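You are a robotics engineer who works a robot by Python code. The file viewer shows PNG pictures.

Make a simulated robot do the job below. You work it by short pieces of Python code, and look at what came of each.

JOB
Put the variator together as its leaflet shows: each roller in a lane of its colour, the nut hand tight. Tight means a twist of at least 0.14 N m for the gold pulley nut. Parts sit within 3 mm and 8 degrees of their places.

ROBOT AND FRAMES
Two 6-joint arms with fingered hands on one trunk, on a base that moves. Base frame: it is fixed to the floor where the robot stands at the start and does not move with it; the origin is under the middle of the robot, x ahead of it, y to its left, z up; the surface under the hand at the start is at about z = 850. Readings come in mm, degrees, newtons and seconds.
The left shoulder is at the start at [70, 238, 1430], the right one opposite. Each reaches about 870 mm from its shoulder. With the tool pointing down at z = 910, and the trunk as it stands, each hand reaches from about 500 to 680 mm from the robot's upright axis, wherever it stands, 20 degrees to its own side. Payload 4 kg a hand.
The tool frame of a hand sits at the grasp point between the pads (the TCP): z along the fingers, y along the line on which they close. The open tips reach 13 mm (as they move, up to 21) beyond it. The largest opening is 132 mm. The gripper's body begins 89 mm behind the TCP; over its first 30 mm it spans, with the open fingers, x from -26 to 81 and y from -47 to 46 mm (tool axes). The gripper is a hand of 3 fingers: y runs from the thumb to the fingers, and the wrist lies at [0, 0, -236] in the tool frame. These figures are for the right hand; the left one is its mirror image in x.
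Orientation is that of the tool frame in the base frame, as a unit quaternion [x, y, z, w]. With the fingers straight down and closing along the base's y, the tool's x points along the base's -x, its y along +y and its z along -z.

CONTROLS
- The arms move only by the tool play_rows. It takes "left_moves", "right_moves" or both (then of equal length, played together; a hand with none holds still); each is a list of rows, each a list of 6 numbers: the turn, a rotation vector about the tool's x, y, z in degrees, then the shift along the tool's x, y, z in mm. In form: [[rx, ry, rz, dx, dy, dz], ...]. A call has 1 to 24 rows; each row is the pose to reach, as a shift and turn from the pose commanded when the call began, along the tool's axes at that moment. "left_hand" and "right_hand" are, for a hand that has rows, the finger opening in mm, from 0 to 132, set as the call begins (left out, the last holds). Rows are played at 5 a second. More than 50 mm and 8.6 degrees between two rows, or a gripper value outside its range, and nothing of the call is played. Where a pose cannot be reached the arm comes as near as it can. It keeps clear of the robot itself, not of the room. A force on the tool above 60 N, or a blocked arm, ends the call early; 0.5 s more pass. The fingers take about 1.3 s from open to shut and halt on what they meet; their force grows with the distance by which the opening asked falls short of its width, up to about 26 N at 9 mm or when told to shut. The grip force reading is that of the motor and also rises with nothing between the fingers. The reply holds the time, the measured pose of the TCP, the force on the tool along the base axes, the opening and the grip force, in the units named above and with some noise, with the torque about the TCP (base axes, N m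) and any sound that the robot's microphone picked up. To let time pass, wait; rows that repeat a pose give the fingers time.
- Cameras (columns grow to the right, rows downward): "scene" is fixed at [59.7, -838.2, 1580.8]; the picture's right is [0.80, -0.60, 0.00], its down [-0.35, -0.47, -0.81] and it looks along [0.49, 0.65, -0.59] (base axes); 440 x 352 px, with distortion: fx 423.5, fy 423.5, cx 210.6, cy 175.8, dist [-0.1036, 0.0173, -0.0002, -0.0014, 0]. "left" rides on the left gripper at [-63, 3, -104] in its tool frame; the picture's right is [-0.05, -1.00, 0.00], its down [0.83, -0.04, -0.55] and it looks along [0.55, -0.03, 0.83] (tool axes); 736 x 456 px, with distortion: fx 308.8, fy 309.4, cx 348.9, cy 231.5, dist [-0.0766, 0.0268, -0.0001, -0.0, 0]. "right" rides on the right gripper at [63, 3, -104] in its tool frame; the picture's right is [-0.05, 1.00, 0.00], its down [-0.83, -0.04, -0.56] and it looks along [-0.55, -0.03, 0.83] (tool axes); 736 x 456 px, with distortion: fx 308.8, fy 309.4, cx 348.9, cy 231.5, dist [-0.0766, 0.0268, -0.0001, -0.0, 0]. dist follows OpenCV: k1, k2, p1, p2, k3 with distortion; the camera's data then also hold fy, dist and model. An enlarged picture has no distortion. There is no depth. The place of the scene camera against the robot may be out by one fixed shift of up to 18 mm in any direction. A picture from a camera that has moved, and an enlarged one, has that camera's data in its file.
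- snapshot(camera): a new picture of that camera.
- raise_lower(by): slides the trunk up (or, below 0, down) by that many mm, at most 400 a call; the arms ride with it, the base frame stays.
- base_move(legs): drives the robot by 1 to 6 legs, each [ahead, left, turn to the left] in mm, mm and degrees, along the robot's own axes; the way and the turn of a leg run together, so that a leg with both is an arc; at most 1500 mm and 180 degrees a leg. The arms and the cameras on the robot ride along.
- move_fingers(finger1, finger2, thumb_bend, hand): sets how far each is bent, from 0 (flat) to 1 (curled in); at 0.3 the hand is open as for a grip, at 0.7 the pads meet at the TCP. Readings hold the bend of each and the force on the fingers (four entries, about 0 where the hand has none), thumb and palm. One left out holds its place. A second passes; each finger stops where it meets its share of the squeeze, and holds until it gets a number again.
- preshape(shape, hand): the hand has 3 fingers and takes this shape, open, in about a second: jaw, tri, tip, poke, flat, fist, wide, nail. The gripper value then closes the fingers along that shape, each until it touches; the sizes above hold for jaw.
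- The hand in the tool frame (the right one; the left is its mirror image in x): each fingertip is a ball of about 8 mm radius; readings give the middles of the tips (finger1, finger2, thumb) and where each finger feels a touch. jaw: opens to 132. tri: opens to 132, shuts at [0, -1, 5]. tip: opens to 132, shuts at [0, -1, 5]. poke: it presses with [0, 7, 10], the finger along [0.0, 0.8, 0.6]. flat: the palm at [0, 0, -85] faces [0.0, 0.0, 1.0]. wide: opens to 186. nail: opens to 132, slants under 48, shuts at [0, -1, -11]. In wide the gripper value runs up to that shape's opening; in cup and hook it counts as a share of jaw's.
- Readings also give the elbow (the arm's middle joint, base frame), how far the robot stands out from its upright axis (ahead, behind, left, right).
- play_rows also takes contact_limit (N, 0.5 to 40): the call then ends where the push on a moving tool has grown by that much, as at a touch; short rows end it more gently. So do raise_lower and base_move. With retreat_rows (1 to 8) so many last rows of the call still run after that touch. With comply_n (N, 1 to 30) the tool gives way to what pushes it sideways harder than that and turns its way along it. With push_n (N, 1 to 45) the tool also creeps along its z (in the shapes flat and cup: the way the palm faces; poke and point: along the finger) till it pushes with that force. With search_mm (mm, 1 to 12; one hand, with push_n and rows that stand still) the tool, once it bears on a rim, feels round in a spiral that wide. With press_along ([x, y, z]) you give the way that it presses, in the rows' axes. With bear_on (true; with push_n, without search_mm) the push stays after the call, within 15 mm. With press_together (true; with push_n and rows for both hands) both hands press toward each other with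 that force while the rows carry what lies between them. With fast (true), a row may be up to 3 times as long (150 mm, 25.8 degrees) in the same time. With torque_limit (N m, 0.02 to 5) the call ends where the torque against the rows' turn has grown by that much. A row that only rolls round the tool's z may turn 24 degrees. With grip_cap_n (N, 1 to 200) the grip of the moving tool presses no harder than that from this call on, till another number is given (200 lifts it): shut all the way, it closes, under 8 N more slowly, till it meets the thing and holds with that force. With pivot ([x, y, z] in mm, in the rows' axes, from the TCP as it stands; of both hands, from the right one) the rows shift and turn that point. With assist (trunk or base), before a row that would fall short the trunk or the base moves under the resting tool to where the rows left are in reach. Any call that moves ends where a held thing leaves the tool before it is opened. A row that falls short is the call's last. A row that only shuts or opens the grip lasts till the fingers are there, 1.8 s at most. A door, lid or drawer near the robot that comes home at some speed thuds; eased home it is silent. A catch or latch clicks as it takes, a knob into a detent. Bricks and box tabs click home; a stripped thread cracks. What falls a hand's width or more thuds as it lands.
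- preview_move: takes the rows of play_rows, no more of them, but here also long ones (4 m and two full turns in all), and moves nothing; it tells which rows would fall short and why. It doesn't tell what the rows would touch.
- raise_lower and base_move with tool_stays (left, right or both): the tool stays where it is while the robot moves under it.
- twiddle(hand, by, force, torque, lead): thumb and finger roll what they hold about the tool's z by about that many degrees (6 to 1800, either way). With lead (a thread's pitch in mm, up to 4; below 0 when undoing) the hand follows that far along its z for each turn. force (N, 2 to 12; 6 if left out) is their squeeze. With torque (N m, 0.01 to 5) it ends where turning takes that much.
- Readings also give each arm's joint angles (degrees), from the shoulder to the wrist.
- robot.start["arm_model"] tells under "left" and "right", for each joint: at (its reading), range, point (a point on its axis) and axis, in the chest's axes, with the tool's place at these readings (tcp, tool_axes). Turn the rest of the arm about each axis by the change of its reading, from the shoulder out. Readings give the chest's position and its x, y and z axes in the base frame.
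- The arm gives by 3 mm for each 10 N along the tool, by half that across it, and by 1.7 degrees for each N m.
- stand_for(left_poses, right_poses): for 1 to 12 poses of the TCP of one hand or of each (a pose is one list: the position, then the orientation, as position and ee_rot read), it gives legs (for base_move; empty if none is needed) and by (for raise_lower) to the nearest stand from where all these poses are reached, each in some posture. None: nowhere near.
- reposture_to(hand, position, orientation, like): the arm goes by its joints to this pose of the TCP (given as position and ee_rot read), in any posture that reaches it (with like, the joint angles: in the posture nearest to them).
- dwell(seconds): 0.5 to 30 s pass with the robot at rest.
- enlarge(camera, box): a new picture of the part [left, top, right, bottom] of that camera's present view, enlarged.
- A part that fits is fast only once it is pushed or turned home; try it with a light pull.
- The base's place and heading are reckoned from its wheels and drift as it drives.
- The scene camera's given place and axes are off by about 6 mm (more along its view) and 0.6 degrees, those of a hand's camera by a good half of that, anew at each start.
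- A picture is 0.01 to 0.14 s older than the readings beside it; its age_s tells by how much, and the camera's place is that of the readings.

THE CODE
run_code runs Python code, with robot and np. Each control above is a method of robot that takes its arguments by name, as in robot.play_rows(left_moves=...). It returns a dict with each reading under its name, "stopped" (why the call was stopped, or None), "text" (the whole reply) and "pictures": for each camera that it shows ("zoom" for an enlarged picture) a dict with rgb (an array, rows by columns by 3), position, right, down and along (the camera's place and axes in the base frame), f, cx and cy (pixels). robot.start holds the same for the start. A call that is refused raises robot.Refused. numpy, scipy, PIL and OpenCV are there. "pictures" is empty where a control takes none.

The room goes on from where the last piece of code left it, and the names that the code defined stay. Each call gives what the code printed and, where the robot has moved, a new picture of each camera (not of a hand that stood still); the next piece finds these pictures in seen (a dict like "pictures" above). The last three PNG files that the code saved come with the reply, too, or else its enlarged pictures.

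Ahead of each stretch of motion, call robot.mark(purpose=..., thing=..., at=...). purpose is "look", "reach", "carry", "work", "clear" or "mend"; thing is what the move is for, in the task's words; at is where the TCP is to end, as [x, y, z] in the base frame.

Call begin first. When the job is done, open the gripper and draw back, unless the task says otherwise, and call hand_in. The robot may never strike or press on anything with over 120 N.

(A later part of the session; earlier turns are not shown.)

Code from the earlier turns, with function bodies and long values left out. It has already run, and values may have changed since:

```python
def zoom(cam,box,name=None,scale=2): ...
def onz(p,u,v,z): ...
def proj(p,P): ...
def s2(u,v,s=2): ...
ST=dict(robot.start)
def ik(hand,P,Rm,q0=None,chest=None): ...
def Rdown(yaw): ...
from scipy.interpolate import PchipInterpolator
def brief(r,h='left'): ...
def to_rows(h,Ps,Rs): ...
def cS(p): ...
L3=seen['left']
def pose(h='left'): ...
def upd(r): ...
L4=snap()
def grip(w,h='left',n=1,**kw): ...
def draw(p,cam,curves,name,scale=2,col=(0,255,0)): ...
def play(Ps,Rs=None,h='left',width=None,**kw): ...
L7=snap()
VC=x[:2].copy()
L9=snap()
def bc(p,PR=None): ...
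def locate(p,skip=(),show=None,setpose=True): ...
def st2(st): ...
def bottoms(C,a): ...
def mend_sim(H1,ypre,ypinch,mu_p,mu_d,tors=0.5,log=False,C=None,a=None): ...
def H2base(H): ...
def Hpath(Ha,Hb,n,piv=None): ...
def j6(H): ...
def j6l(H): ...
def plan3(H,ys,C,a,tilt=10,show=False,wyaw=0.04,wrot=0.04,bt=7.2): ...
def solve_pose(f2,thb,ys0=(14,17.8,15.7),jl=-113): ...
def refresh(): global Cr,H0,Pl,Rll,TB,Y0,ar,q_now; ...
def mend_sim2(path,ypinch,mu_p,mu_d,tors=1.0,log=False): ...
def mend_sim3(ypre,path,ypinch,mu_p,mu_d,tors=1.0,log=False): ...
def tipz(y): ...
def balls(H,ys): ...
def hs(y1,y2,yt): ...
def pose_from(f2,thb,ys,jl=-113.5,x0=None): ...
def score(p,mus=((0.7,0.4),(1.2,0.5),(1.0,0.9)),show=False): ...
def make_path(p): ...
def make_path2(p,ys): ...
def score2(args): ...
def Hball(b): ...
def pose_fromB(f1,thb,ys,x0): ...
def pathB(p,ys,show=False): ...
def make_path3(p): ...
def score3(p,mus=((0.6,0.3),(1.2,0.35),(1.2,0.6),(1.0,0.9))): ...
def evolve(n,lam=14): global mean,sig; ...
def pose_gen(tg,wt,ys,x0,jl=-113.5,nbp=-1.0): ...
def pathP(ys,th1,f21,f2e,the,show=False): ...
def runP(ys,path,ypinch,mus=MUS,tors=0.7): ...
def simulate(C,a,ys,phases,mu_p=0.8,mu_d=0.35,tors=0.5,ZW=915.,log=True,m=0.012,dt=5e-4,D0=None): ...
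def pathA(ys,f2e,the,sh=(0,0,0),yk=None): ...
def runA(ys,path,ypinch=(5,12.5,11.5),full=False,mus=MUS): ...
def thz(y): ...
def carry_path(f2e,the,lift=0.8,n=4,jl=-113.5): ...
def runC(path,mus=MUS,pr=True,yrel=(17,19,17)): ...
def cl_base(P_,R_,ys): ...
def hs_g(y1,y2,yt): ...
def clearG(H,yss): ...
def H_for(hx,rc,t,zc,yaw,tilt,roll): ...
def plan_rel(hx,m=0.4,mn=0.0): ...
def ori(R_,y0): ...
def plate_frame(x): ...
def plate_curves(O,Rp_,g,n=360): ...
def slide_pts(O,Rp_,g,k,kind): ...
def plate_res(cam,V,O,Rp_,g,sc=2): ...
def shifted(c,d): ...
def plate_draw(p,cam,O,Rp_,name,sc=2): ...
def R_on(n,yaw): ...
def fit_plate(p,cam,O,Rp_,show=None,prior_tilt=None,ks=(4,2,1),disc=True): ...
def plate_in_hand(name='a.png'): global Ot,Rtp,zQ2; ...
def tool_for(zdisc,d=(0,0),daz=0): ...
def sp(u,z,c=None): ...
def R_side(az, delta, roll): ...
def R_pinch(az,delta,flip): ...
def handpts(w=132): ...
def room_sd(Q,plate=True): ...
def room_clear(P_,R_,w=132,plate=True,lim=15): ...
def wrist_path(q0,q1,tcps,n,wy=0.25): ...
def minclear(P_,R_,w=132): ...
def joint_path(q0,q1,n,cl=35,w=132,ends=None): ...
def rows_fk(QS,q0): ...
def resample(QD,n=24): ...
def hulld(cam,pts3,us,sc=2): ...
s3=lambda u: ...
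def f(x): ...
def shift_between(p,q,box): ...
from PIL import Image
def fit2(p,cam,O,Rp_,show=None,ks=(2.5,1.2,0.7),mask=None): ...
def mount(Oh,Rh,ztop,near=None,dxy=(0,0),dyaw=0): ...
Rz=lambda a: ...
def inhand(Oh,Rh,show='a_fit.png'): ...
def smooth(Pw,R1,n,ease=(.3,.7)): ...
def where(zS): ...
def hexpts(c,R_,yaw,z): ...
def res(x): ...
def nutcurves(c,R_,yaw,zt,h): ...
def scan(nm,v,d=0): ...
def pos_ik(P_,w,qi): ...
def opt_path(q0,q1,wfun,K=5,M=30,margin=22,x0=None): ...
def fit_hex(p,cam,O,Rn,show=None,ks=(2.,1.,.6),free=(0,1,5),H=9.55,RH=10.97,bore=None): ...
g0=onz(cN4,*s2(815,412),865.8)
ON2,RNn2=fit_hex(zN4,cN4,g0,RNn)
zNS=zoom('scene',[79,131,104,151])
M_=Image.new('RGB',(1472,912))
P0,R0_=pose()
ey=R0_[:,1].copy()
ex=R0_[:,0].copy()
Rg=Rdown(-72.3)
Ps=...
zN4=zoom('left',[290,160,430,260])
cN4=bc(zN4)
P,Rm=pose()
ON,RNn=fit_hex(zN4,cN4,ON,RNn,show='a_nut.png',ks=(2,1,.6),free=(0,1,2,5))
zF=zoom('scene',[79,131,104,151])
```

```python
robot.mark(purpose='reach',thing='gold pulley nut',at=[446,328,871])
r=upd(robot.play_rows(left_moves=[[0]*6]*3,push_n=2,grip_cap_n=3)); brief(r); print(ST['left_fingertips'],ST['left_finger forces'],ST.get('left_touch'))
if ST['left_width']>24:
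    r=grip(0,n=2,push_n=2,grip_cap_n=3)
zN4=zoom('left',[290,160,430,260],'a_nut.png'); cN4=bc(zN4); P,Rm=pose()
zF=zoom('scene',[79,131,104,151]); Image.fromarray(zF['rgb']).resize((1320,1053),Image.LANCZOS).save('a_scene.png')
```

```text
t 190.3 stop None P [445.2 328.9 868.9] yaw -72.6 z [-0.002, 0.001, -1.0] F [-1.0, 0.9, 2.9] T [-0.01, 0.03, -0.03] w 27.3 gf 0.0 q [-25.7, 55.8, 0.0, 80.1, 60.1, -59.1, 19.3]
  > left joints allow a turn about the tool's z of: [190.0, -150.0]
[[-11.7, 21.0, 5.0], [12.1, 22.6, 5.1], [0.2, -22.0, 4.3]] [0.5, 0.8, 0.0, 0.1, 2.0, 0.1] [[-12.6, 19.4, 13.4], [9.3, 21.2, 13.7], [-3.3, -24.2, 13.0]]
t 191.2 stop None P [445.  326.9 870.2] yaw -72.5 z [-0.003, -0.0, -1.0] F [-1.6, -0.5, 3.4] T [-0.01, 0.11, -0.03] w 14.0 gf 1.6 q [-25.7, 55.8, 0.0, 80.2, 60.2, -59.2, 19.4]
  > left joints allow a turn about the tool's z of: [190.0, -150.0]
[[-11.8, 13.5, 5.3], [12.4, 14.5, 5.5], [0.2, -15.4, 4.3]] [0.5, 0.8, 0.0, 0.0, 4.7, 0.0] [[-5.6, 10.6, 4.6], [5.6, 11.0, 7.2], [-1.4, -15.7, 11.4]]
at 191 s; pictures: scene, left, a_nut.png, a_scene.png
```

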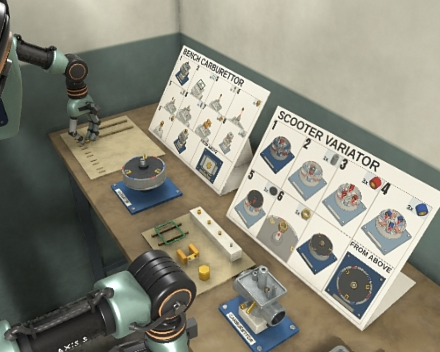

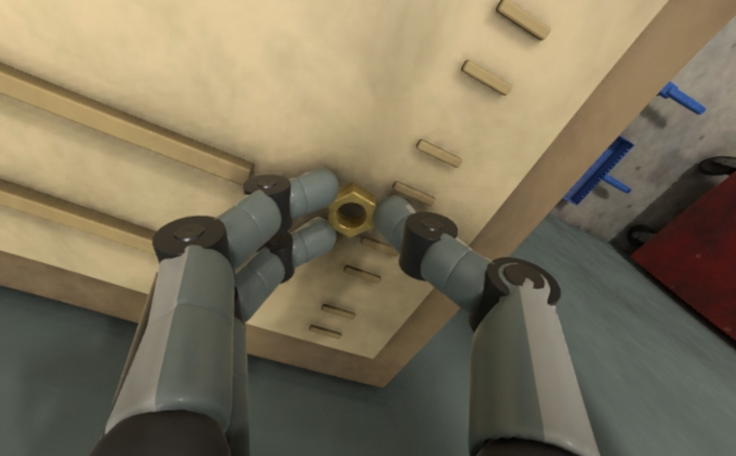

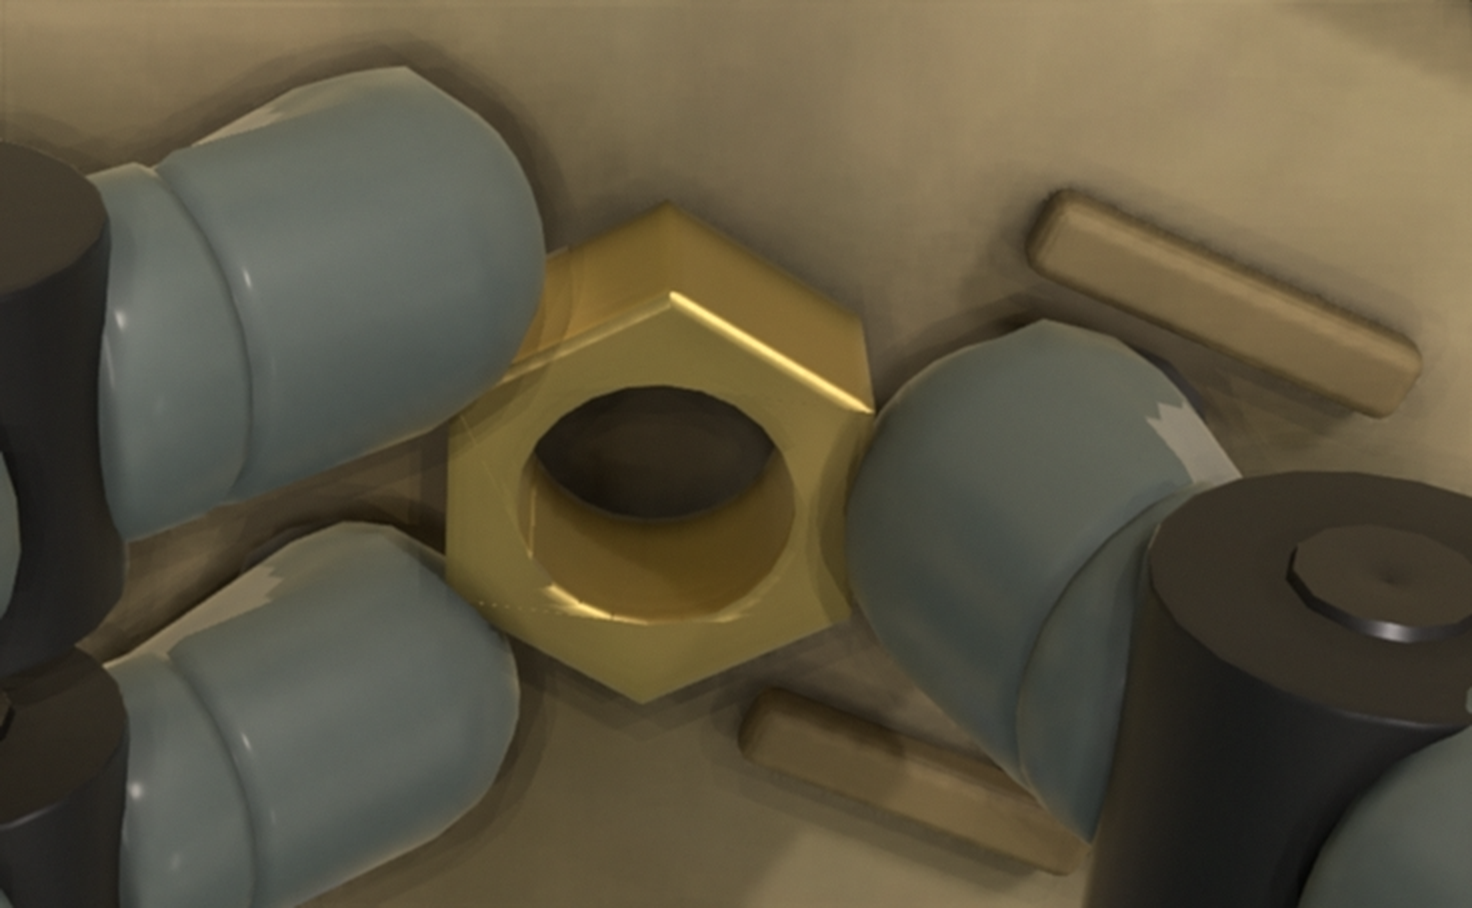

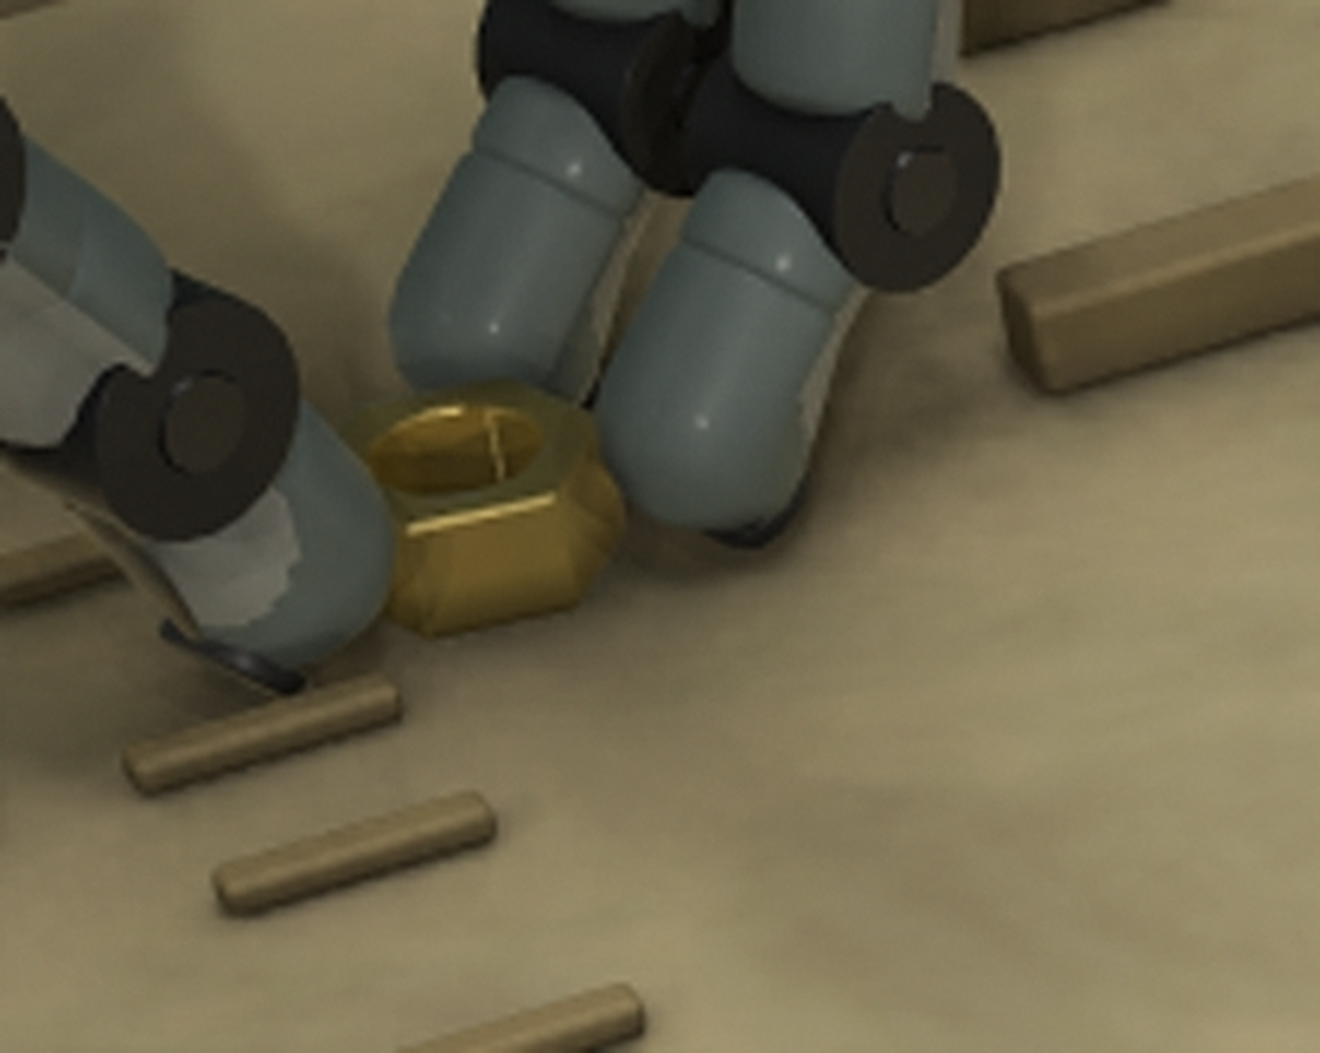

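```python
P0,R0_=pose()
robot.mark(purpose='carry',thing='gold pulley nut',at=(P0+[0,0,25]).round().tolist())
r=play([P0+[0,0,d] for d in (2,6,13,20,25)],[R0_]*5); print(ST['left_fingertips'],ST['left_finger forces'],ST.get('left_touch'))
zN5=zoom('left',[290,160,430,260]); cN5=bc(zN5); P,Rm=pose()
ON,RNn=fit_hex(zN5,cN5,P+Rm@[0,1.6,4],Rm@np.diag([1.,-1,-1]),show='a_nut.png',ks=(2,1,.6),free=(0,1,2,5)); print(ON,Rm.T@(ON-P))
zF=zoom('scene',[76,123,101,143]); Image.fromarray(zF['rgb']).resize((1320,1053),Image.LANCZOS).save('a_scene.png')
```

```text
t 192.6 stop None P [445.9 327.2 894.5] yaw -72.5 z [-0.0, 0.003, -1.0] F [0.3, 0.4, -0.3] T [0.04, 0.04, -0.02] w 13.1 gf 2.9 q [-30.7, 62.2, 0.0, 85.1, 64.7, -57.1, 23.8]
  > left joints allow a turn about the tool's z of: [190.0, -140.0]
[[-11.8, 13.5, 5.3], [12.2, 14.6, 5.6], [-0.3, -15.0, 4.2]] [1.3, 1.4, 0.0, 0.0, 2.6, 0.0] [[-6.3, 10.3, 5.0], [6.2, 10.6, 4.8], [-0.6, -7.8, 4.5]]
hex n 38 med 0.044 [ 0.17  0.78 -0.99  0.    0.   -1.19]
[447.59 328.47 889.51] [0.69 1.99 4.99]
at 193 s; pictures: scene, left, a_nut.png, a_scene.png
```

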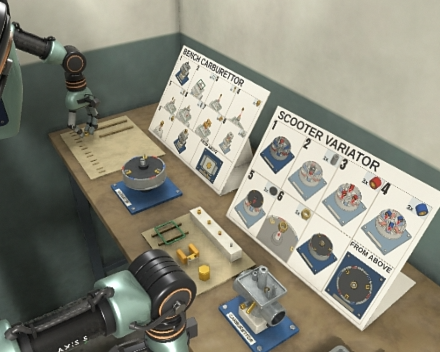

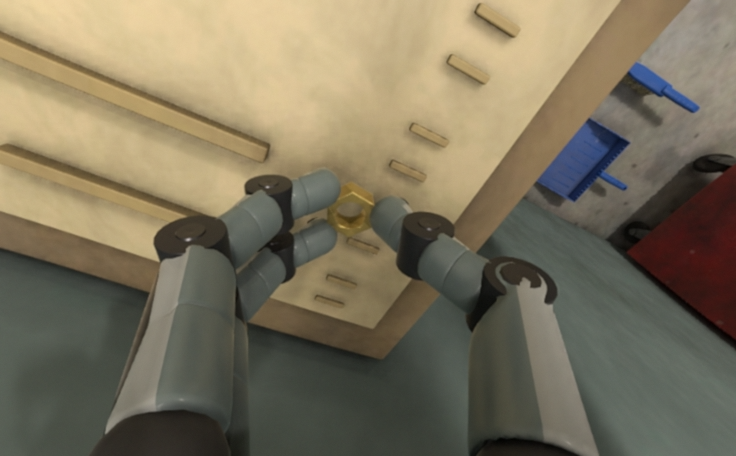

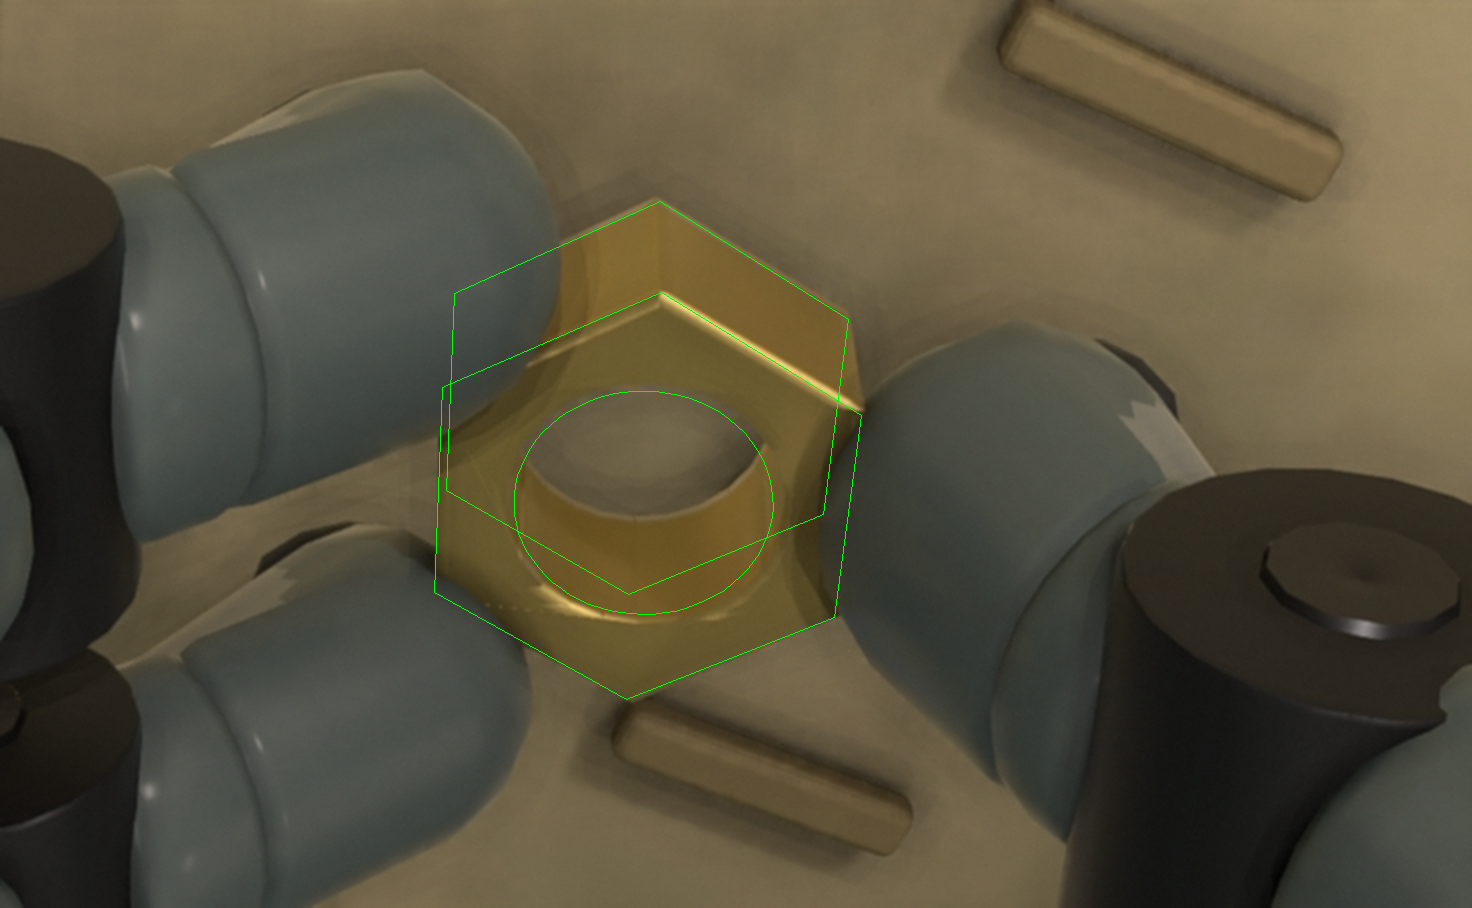

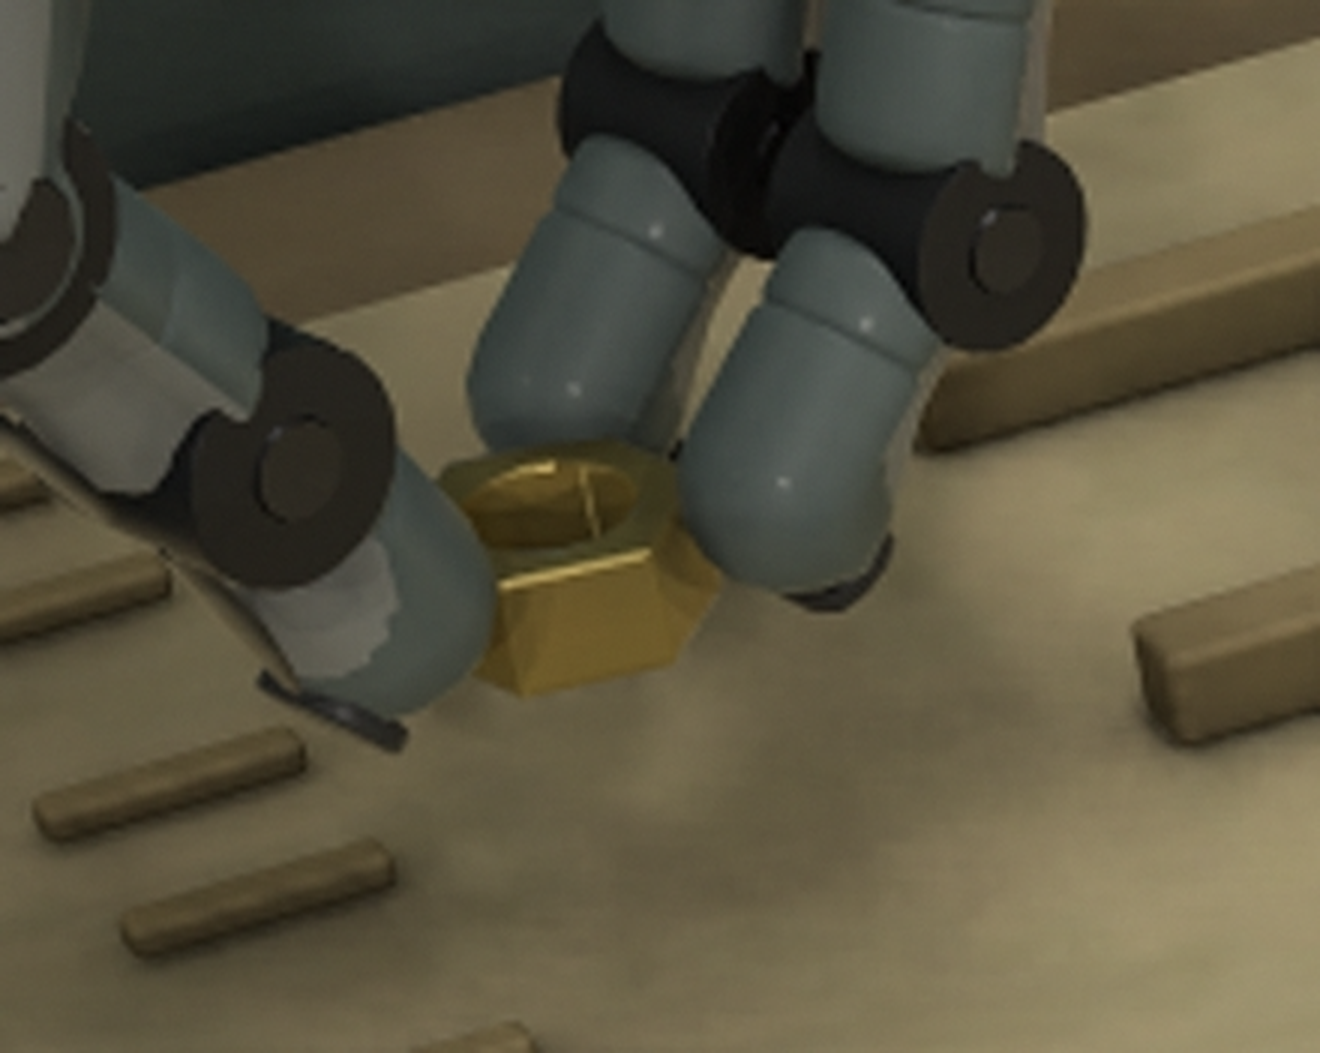

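```python
Nh=np.array([0.3,2.0,4.5])
P0,R0_=pose(); YW=58; RE=Rdown(YW); PE=np.r_[VC[:2],978.]-RE@[Nh[0],Nh[1],0]
n=21
X=np.array([P0,[452,270,925],[462,170,962],[468,70,982],PE]); s=np.r_[0,np.cumsum(np.linalg.norm(np.diff(X,axis=0),axis=1))]; f=PchipInterpolator(s,X)
w=np.ones(n); w[:3]=[.25,.55,.85]; w[-4:]=[.85,.6,.35,.15]; u=np.cumsum(w)/w.sum()
Ps=[f(v*s[-1]) for v in u]; Rs=[Rdown(-72.5+(YW+72.5)*v) for v in u]
q=np.array(ST['left_joint angles'],float)
for p_,r_ in zip(Ps,Rs):
    q,e,_=ik('left',p_,r_,q0=q); print(p_.round(),q.round(),round(e,1),room_clear(p_,r_,16,plate=False,lim=25))
print(robot.preview_move(left_moves=to_rows('left',Ps,Rs))['text'][:400])
```

```text
[446. 323. 897.] [-30.  62.   0.  85.  64. -58.  26.] 0.0 {}
[447. 313. 903.] [-31.  63.   0.  88.  64. -58.  32.] 0.0 {}
[449. 299. 911.] [-32.  64.   0.  91.  63. -59.  42.] 0.0 {}
[451. 281. 920.] [-32.  64.   0.  95.  62. -60.  54.] 0.0 {}
[453. 263. 928.] [-32.  64.   0.  98.  60. -62.  64.] 0.0 {}
[455. 245. 936.] [-31.  64.   0. 102.  58. -65.  75.] 0.0 {}
[457. 226. 944.] [-30.  62.   0. 105.  56. -68.  84.] 0.0 {}
[459. 207. 951.] [-28.  60.   0. 107.  54. -72.  94.] 0.0 {}
[460. 188. 957.] [-25.  57.   0. 110.  51. -76. 102.] 0.0 {}
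[462. 169. 962.] [-23.  53.   0. 112.  48. -81. 110.] 0.0 {}
[463. 150. 967.] [-21.  48.   0. 114.  45. -86. 118.] 0.0 {}
[465. 130. 973.] [-18.  44.   0. 115.  41. -90. 125.] 0.0 {}
[466. 111. 977.] [-16.  38.   0. 117.  37. -95. 131.] 0.0 {}
[467.  91. 981.] [-14.  33.   0. 118.  32. -99. 137.] 0.0 {}
[468.  71. 982.] [ -12.   27.    0.  118.   27. -103.  143.] 0.0 {}
[469.  51. 982.] [ -11.   21.    0.  118.   21. -106.  148.] 0.0 {}
[470.  31. 982.] [  -9.   15.    0.  118.   15. -108.  152.] 0.0 {'shaft': 23}
[471.  14. 981.] [  -8.   10.    0.  118.   10. -109.  156.] 0.0 {'shaft': 14}
[471.   2. 979.] [  -8.    6.    0.  117.    7. -109.  159.] 0.0 {'shaft': 12}
[471.  -5. 978.] [  -7.    4.    0.  117.    5. -109.  160.] 0.0 {'drum': 25, 'shaft': 12}
[472.  -8. 978.] [  -7.    4.    0.  117.    4. -109.  161.] 0.0 {'drum': 24, 'shaft': 13}
every row is in reach
left fingertips at the last pose, as now bent (base frame): [[466.0, 11.0, 974.0], [454.0, -9.0, 974.0], [485.0, -15.0, 975.0]]
at 193 s; pictures: scene
```

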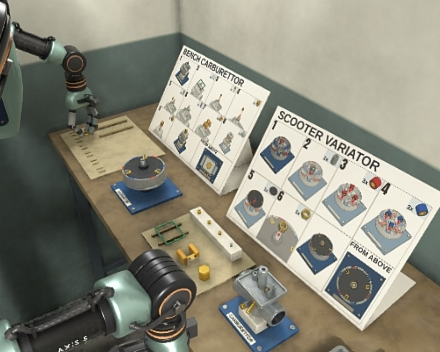

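```python
robot.mark(purpose='carry',thing='gold pulley nut',at=PE.round().tolist())
r=play(Ps,Rs); print(ST['left_fingertips'],ST['left_finger forces'],ST.get('left_touch'))
zD=zoom('left',[190,0,550,330]); PL=locate(zD,skip=range(6),show='a_loc.png',setpose=False)
zN5=zoom('left',[290,160,430,260]); cN5=bc(zN5,PL)
ON,RNn=fit_hex(zN5,cN5,PL[0]+PL[1]@Nh,PL[1]@np.diag([1.,-1,-1]),show='a_nut.png',ks=(2,1,.6),free=(0,1,2,5)); print(ON,PL[1].T@(ON-PL[0]))
zF=zoom('scene',[128,143,158,167]); Image.fromarray(zF['rgb']).resize((1320,1053),Image.LANCZOS).save('a_scene.png')
```

```text
t 197.8 stop None P [471.6  -7.8 978.7] yaw 57.9 z [0.003, 0.004, -1.0] F [1.0, 0.2, -0.6] T [0.02, 0.02, -0.05] w 13.0 gf 3.3 q [-7.6, 3.7, 0.0, 117.6, 3.8, -109.8, 161.0]
  > left joints allow a turn about the tool's z of: [330.0, -10.0]
[[-11.8, 13.5, 5.3], [12.2, 14.6, 5.6], [-0.3, -15.0, 4.2]] [1.4, 1.6, 0.1, 0.0, 2.4, 0.1] [[-6.0, 10.4, 5.2], [6.1, 10.7, 5.8], [0.2, -7.2, 4.3]]
locate n 55 med mm 0.093 corr [-0.07, 0.81, -0.51, -0.02, 0.06, -0.08]
hex n 36 med 0.032 [-0.13 -0.05 -0.04  0.    0.   -0.73]
[469.55  -6.21 973.65] [0.41 2.08 4.54]
at 198 s; pictures: scene, left, a_loc.png, a_nut.png, a_scene.png
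```

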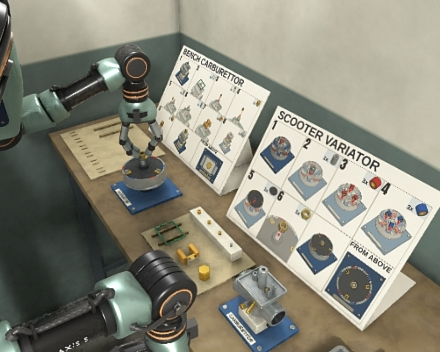

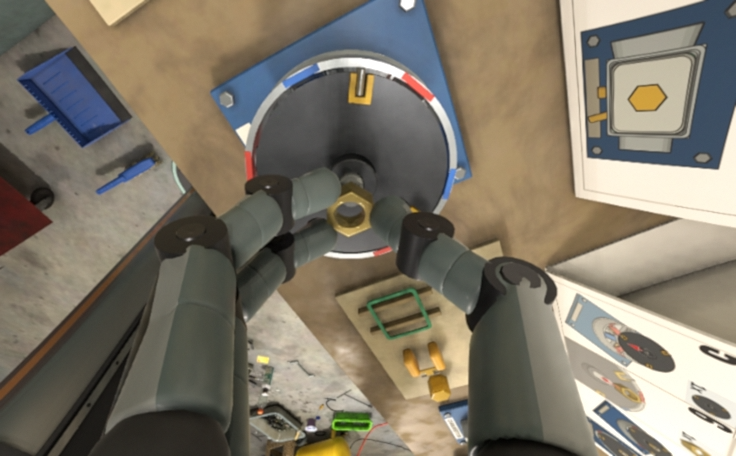

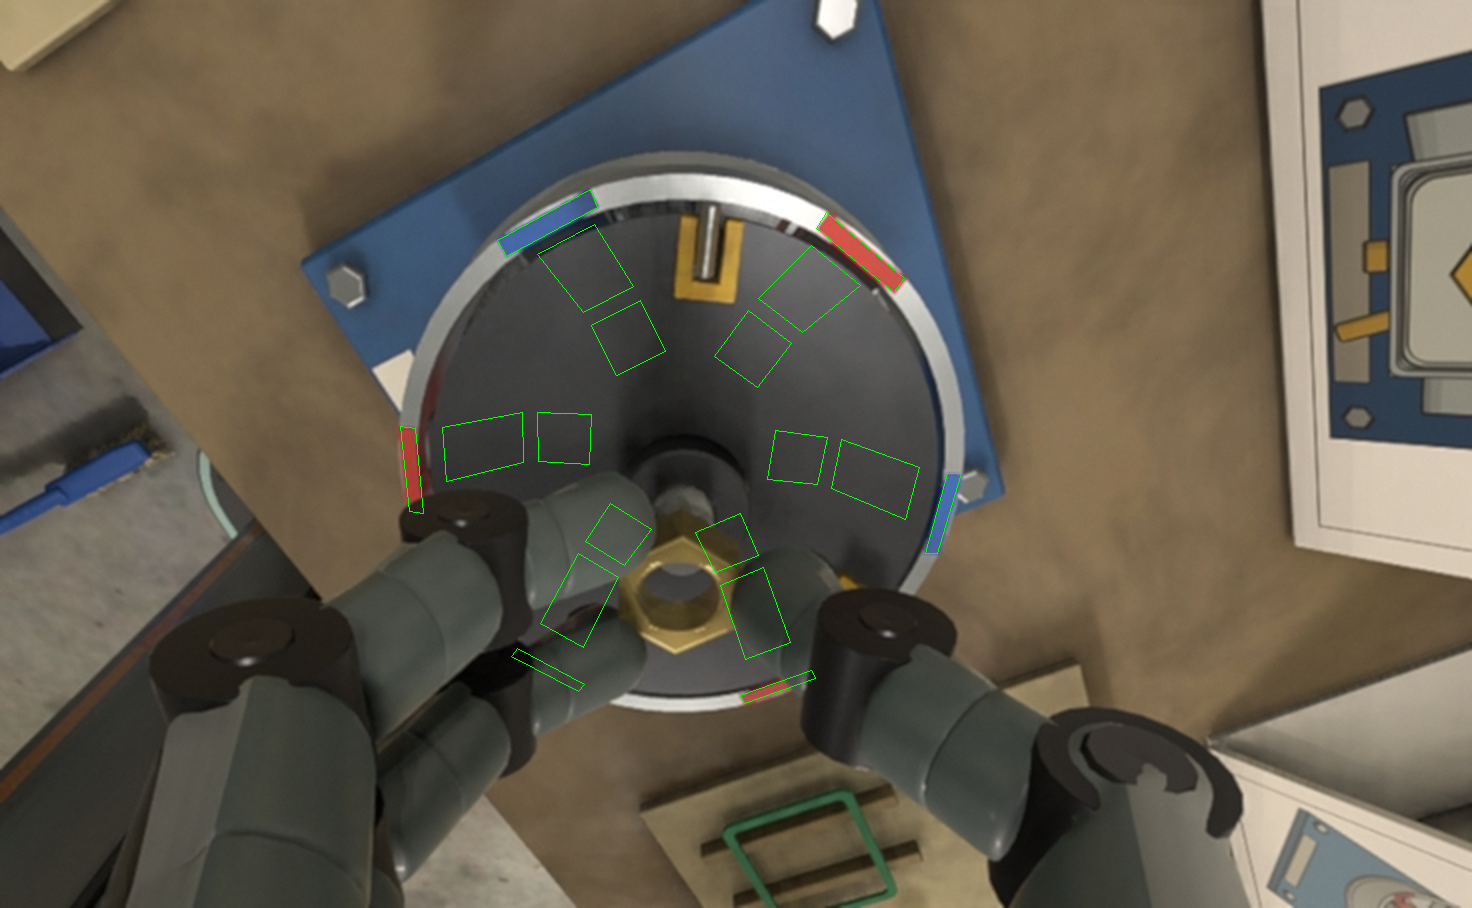

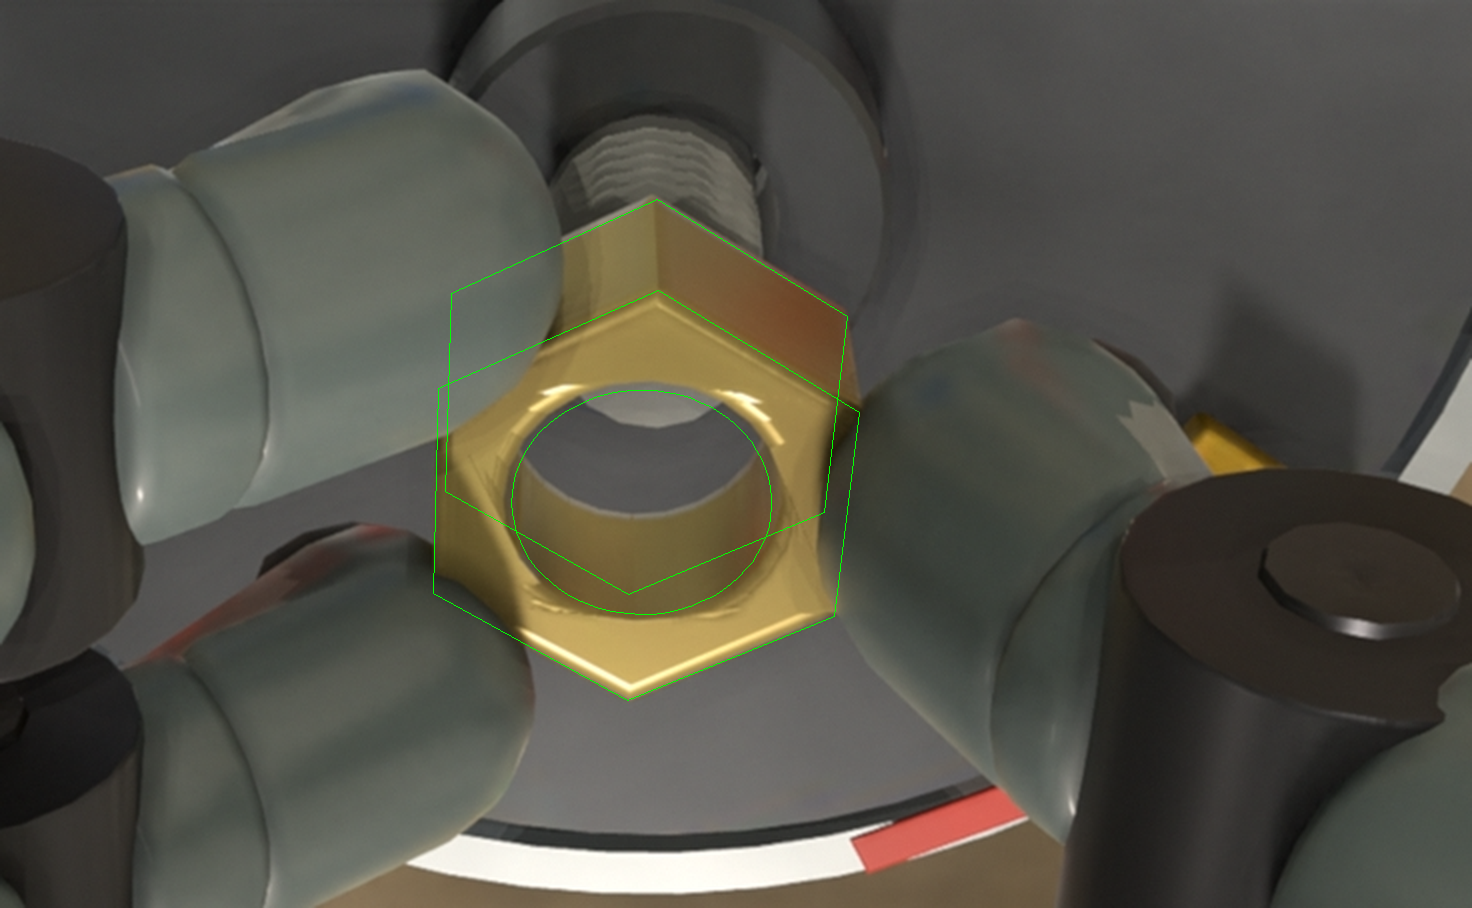

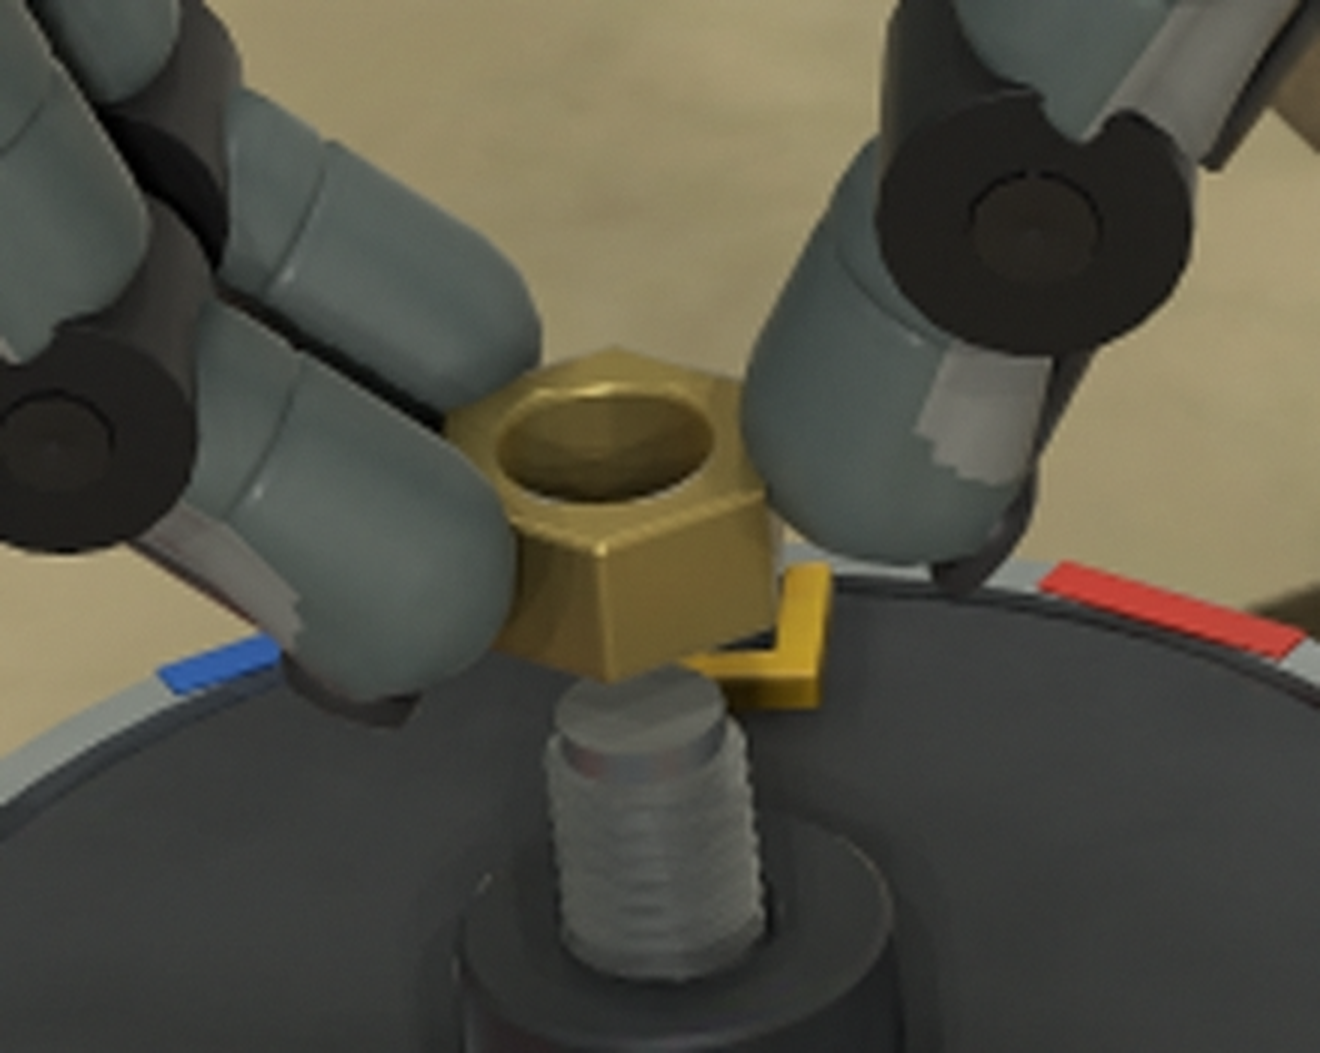

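```python
P0,R0_=pose(); d=np.array([0.2,-0.5,0])
Ps=[P0+d*u+[0,0,-z] for u,z in ((.6,1.5),(1,4),(1,6.5),(1,8.5),(1,10.5),(1,12.5),(1,14.5),(1,16.5))]
robot.mark(purpose='carry',thing='gold pulley nut',at=(P0+d+[0,0,-12]).round().tolist())
r=play(Ps,[R0_]*len(Ps),contact_limit=1.5); print(ST['left_fingertips'],ST['left_finger forces'],ST.get('left_touch'))
def nutcheck(Nh,show='a_nut.png'):
    zD=zoom('left',[190,0,550,330]); PL=locate(zD,skip=range(6),setpose=False)
    zN5=zoom('left',[290,160,430,260]); cN5=bc(zN5,PL)
    ON,RNn=fit_hex(zN5,cN5,PL[0]+PL[1]@Nh,PL[1]@np.diag([1.,-1,-1]),show=show,ks=(2,1,.6),free=(0,1,2,5)); print('TCP',PL[0],'nut top',ON,'in hand',PL[1].T@(ON-PL[0]))
    zF=zoom('scene',[128,145,158,169]); Image.fromarray(zF['rgb']).resize((1320,1053),Image.LANCZOS).save('a_scene.png'); return PL,ON,zF
PL,ON,zF=nutcheck(Nh)
```

```text
t 199.7 stop None P [472.   -7.6 961.4] yaw 57.9 z [0.003, 0.004, -1.0] F [-0.2, -0.5, -0.5] T [0.0, 0.01, -0.03] w 13.0 gf 2.5 q [-8.3, 3.3, 0.0, 115.1, 3.3, -106.7, 160.7]
  > left joints allow a turn about the tool's z of: [330.0, -10.0]
[[-11.8, 13.5, 5.3], [12.2, 14.6, 5.6], [-0.3, -15.0, 4.2]] [1.5, 1.8, 0.0, 0.0, 2.5, 0.0] [[-5.5, 9.4, 4.8], [5.9, 11.8, 5.1], [0.3, -7.8, 4.8]]
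locate n 66 med mm 0.16 corr [-0.73, -0.24, -0.38, -0.41, 0.05, 0.03]
hex n 38 med 0.033 [-0.1  -0.06  0.05  0.    0.   -0.95]
TCP [471.27  -7.84 961.02] nut top [469.32  -7.11 956.56] in hand [0.41 2.05 4.45]
at 200 s; pictures: scene, left, a_nut.png, a_scene.png
```

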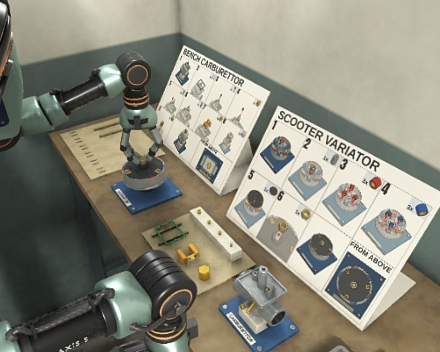

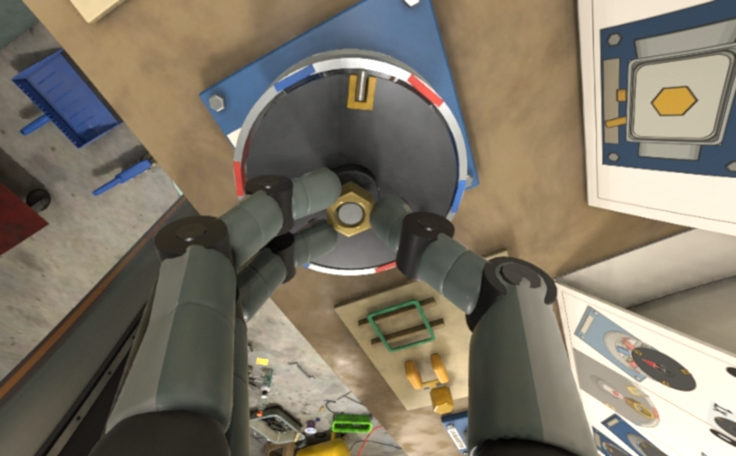

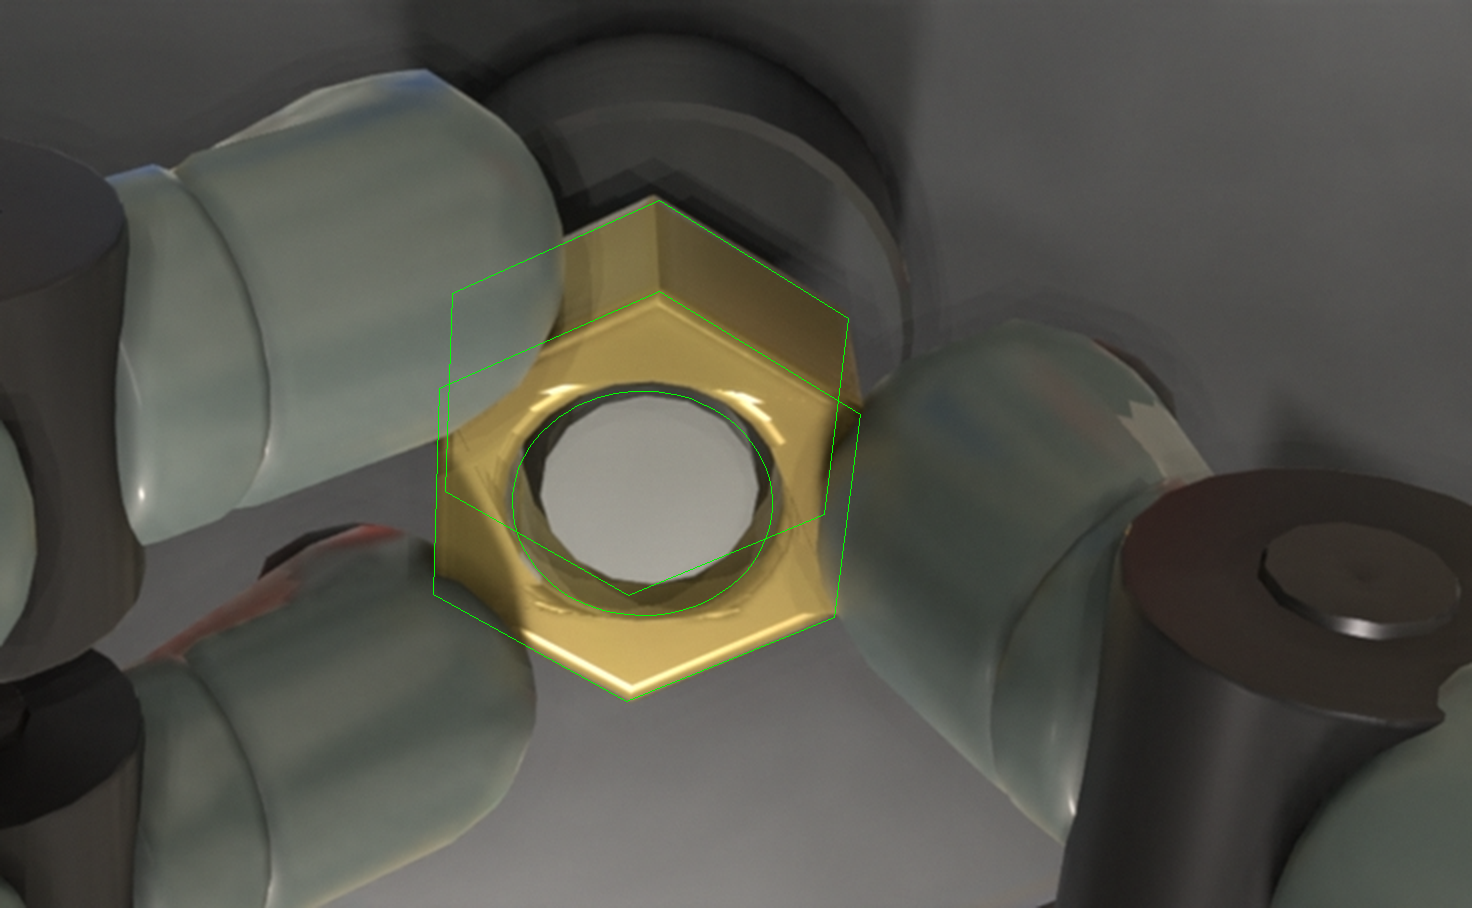

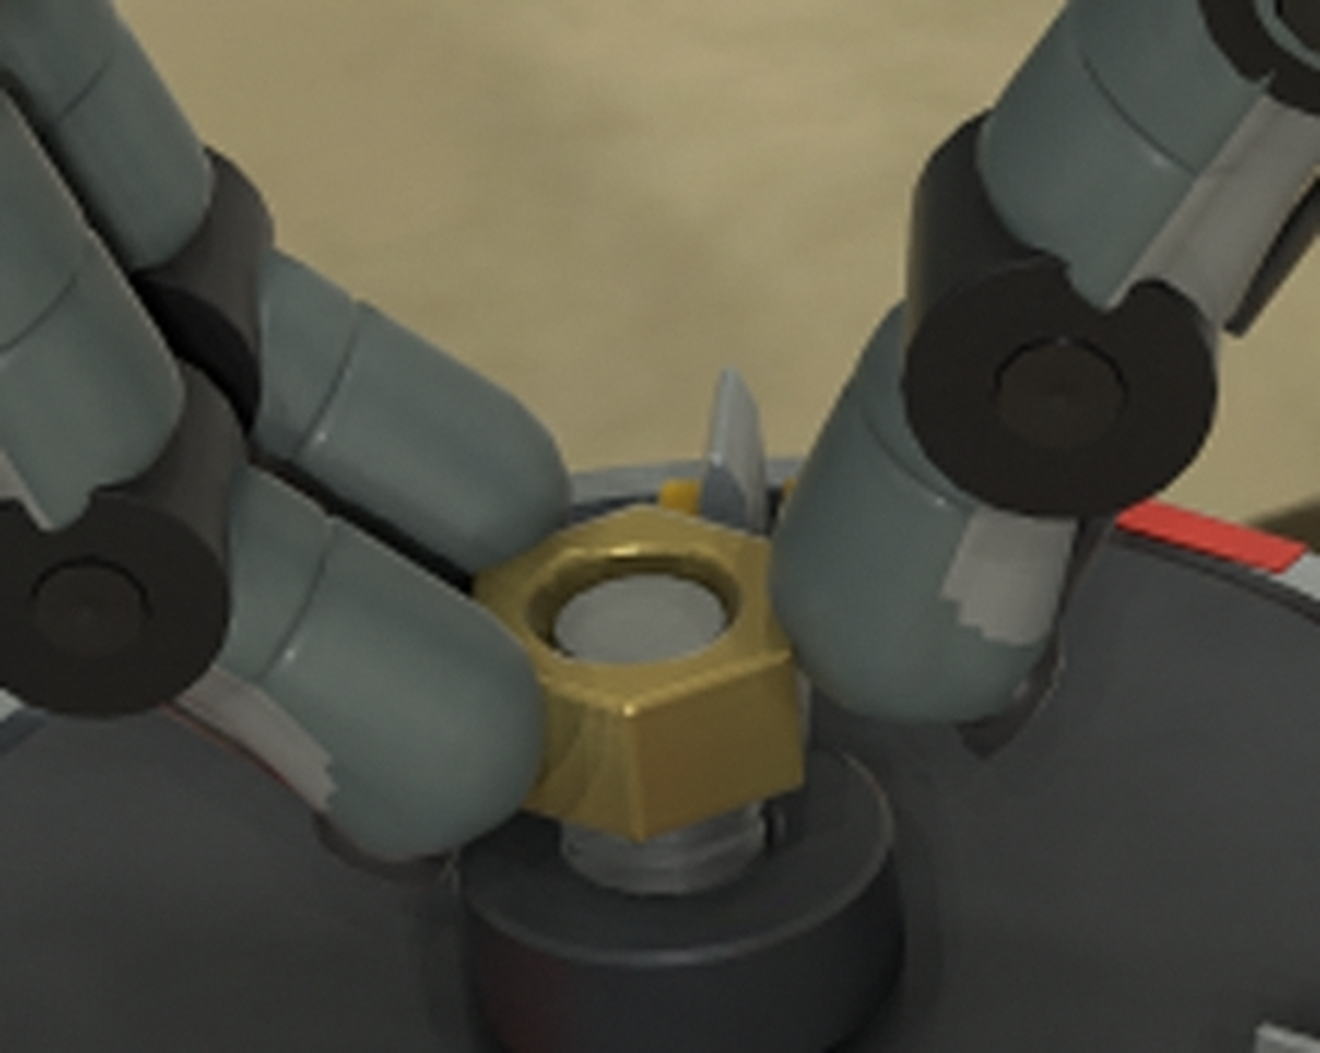

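```python
P0,R0_=pose(); d=np.array([0.2,0.1,0])
Ps=[P0+d+[0,0,-z] for z in (1,2.2,3.4,4.6,5.8,7,8)]
robot.mark(purpose='carry',thing='gold pulley nut',at=(P0+d+[0,0,-3]).round().tolist())
r=play(Ps,[R0_]*len(Ps),contact_limit=1.5); print(ST['left_fingertips'],ST['left_finger forces'],ST.get('left_touch'))
PL,ON,zF=nutcheck(Nh)
```

```text
t 200.8 stop stopped in row 3 (left hand): the force on the tool changed by as much as was asked; the commanded pose now lies on the row's line, as far along as the tool got P [471.7  -6.1 961.4] yaw 57.9 z [0.003, 0.004, -1.0] F [0.2, -1.5, -1.1] T [0.04, -0.02, 0.01] w 12.6 gf 2.9 q [-8.3, 3.4, 0.0, 115.0, 3.4, -106.5, 160.7]
  > left joints allow a turn about the tool's z of: [330.0, -10.0]
  > stopped in row 3 (left hand): the force on the tool changed by as much as was asked; the commanded pose now lies on the row's line, as far along as the tool got
[[-11.7, 13.4, 4.6], [12.2, 14.6, 5.6], [-0.3, -15.0, 4.2]] [1.1, 1.8, 0.0, 0.0, 2.3, 0.1] [[-6.1, 10.2, 6.3], [6.4, 10.2, 6.5], [-1.3, -7.5, 5.7]]
locate n 66 med mm 0.123 corr [-0.3, -1.53, -1.15, -0.14, 0.04, -0.04]
hex n 37 med 0.035 [ 0.01 -0.43 -0.62  0.    0.   -1.5 ]
TCP [471.4   -7.63 960.25] nut top [469.57  -7.24 955.13] in hand [0.66 1.76 5.12]
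at 201 s; pictures: scene, a_nut.png, a_scene.png
```

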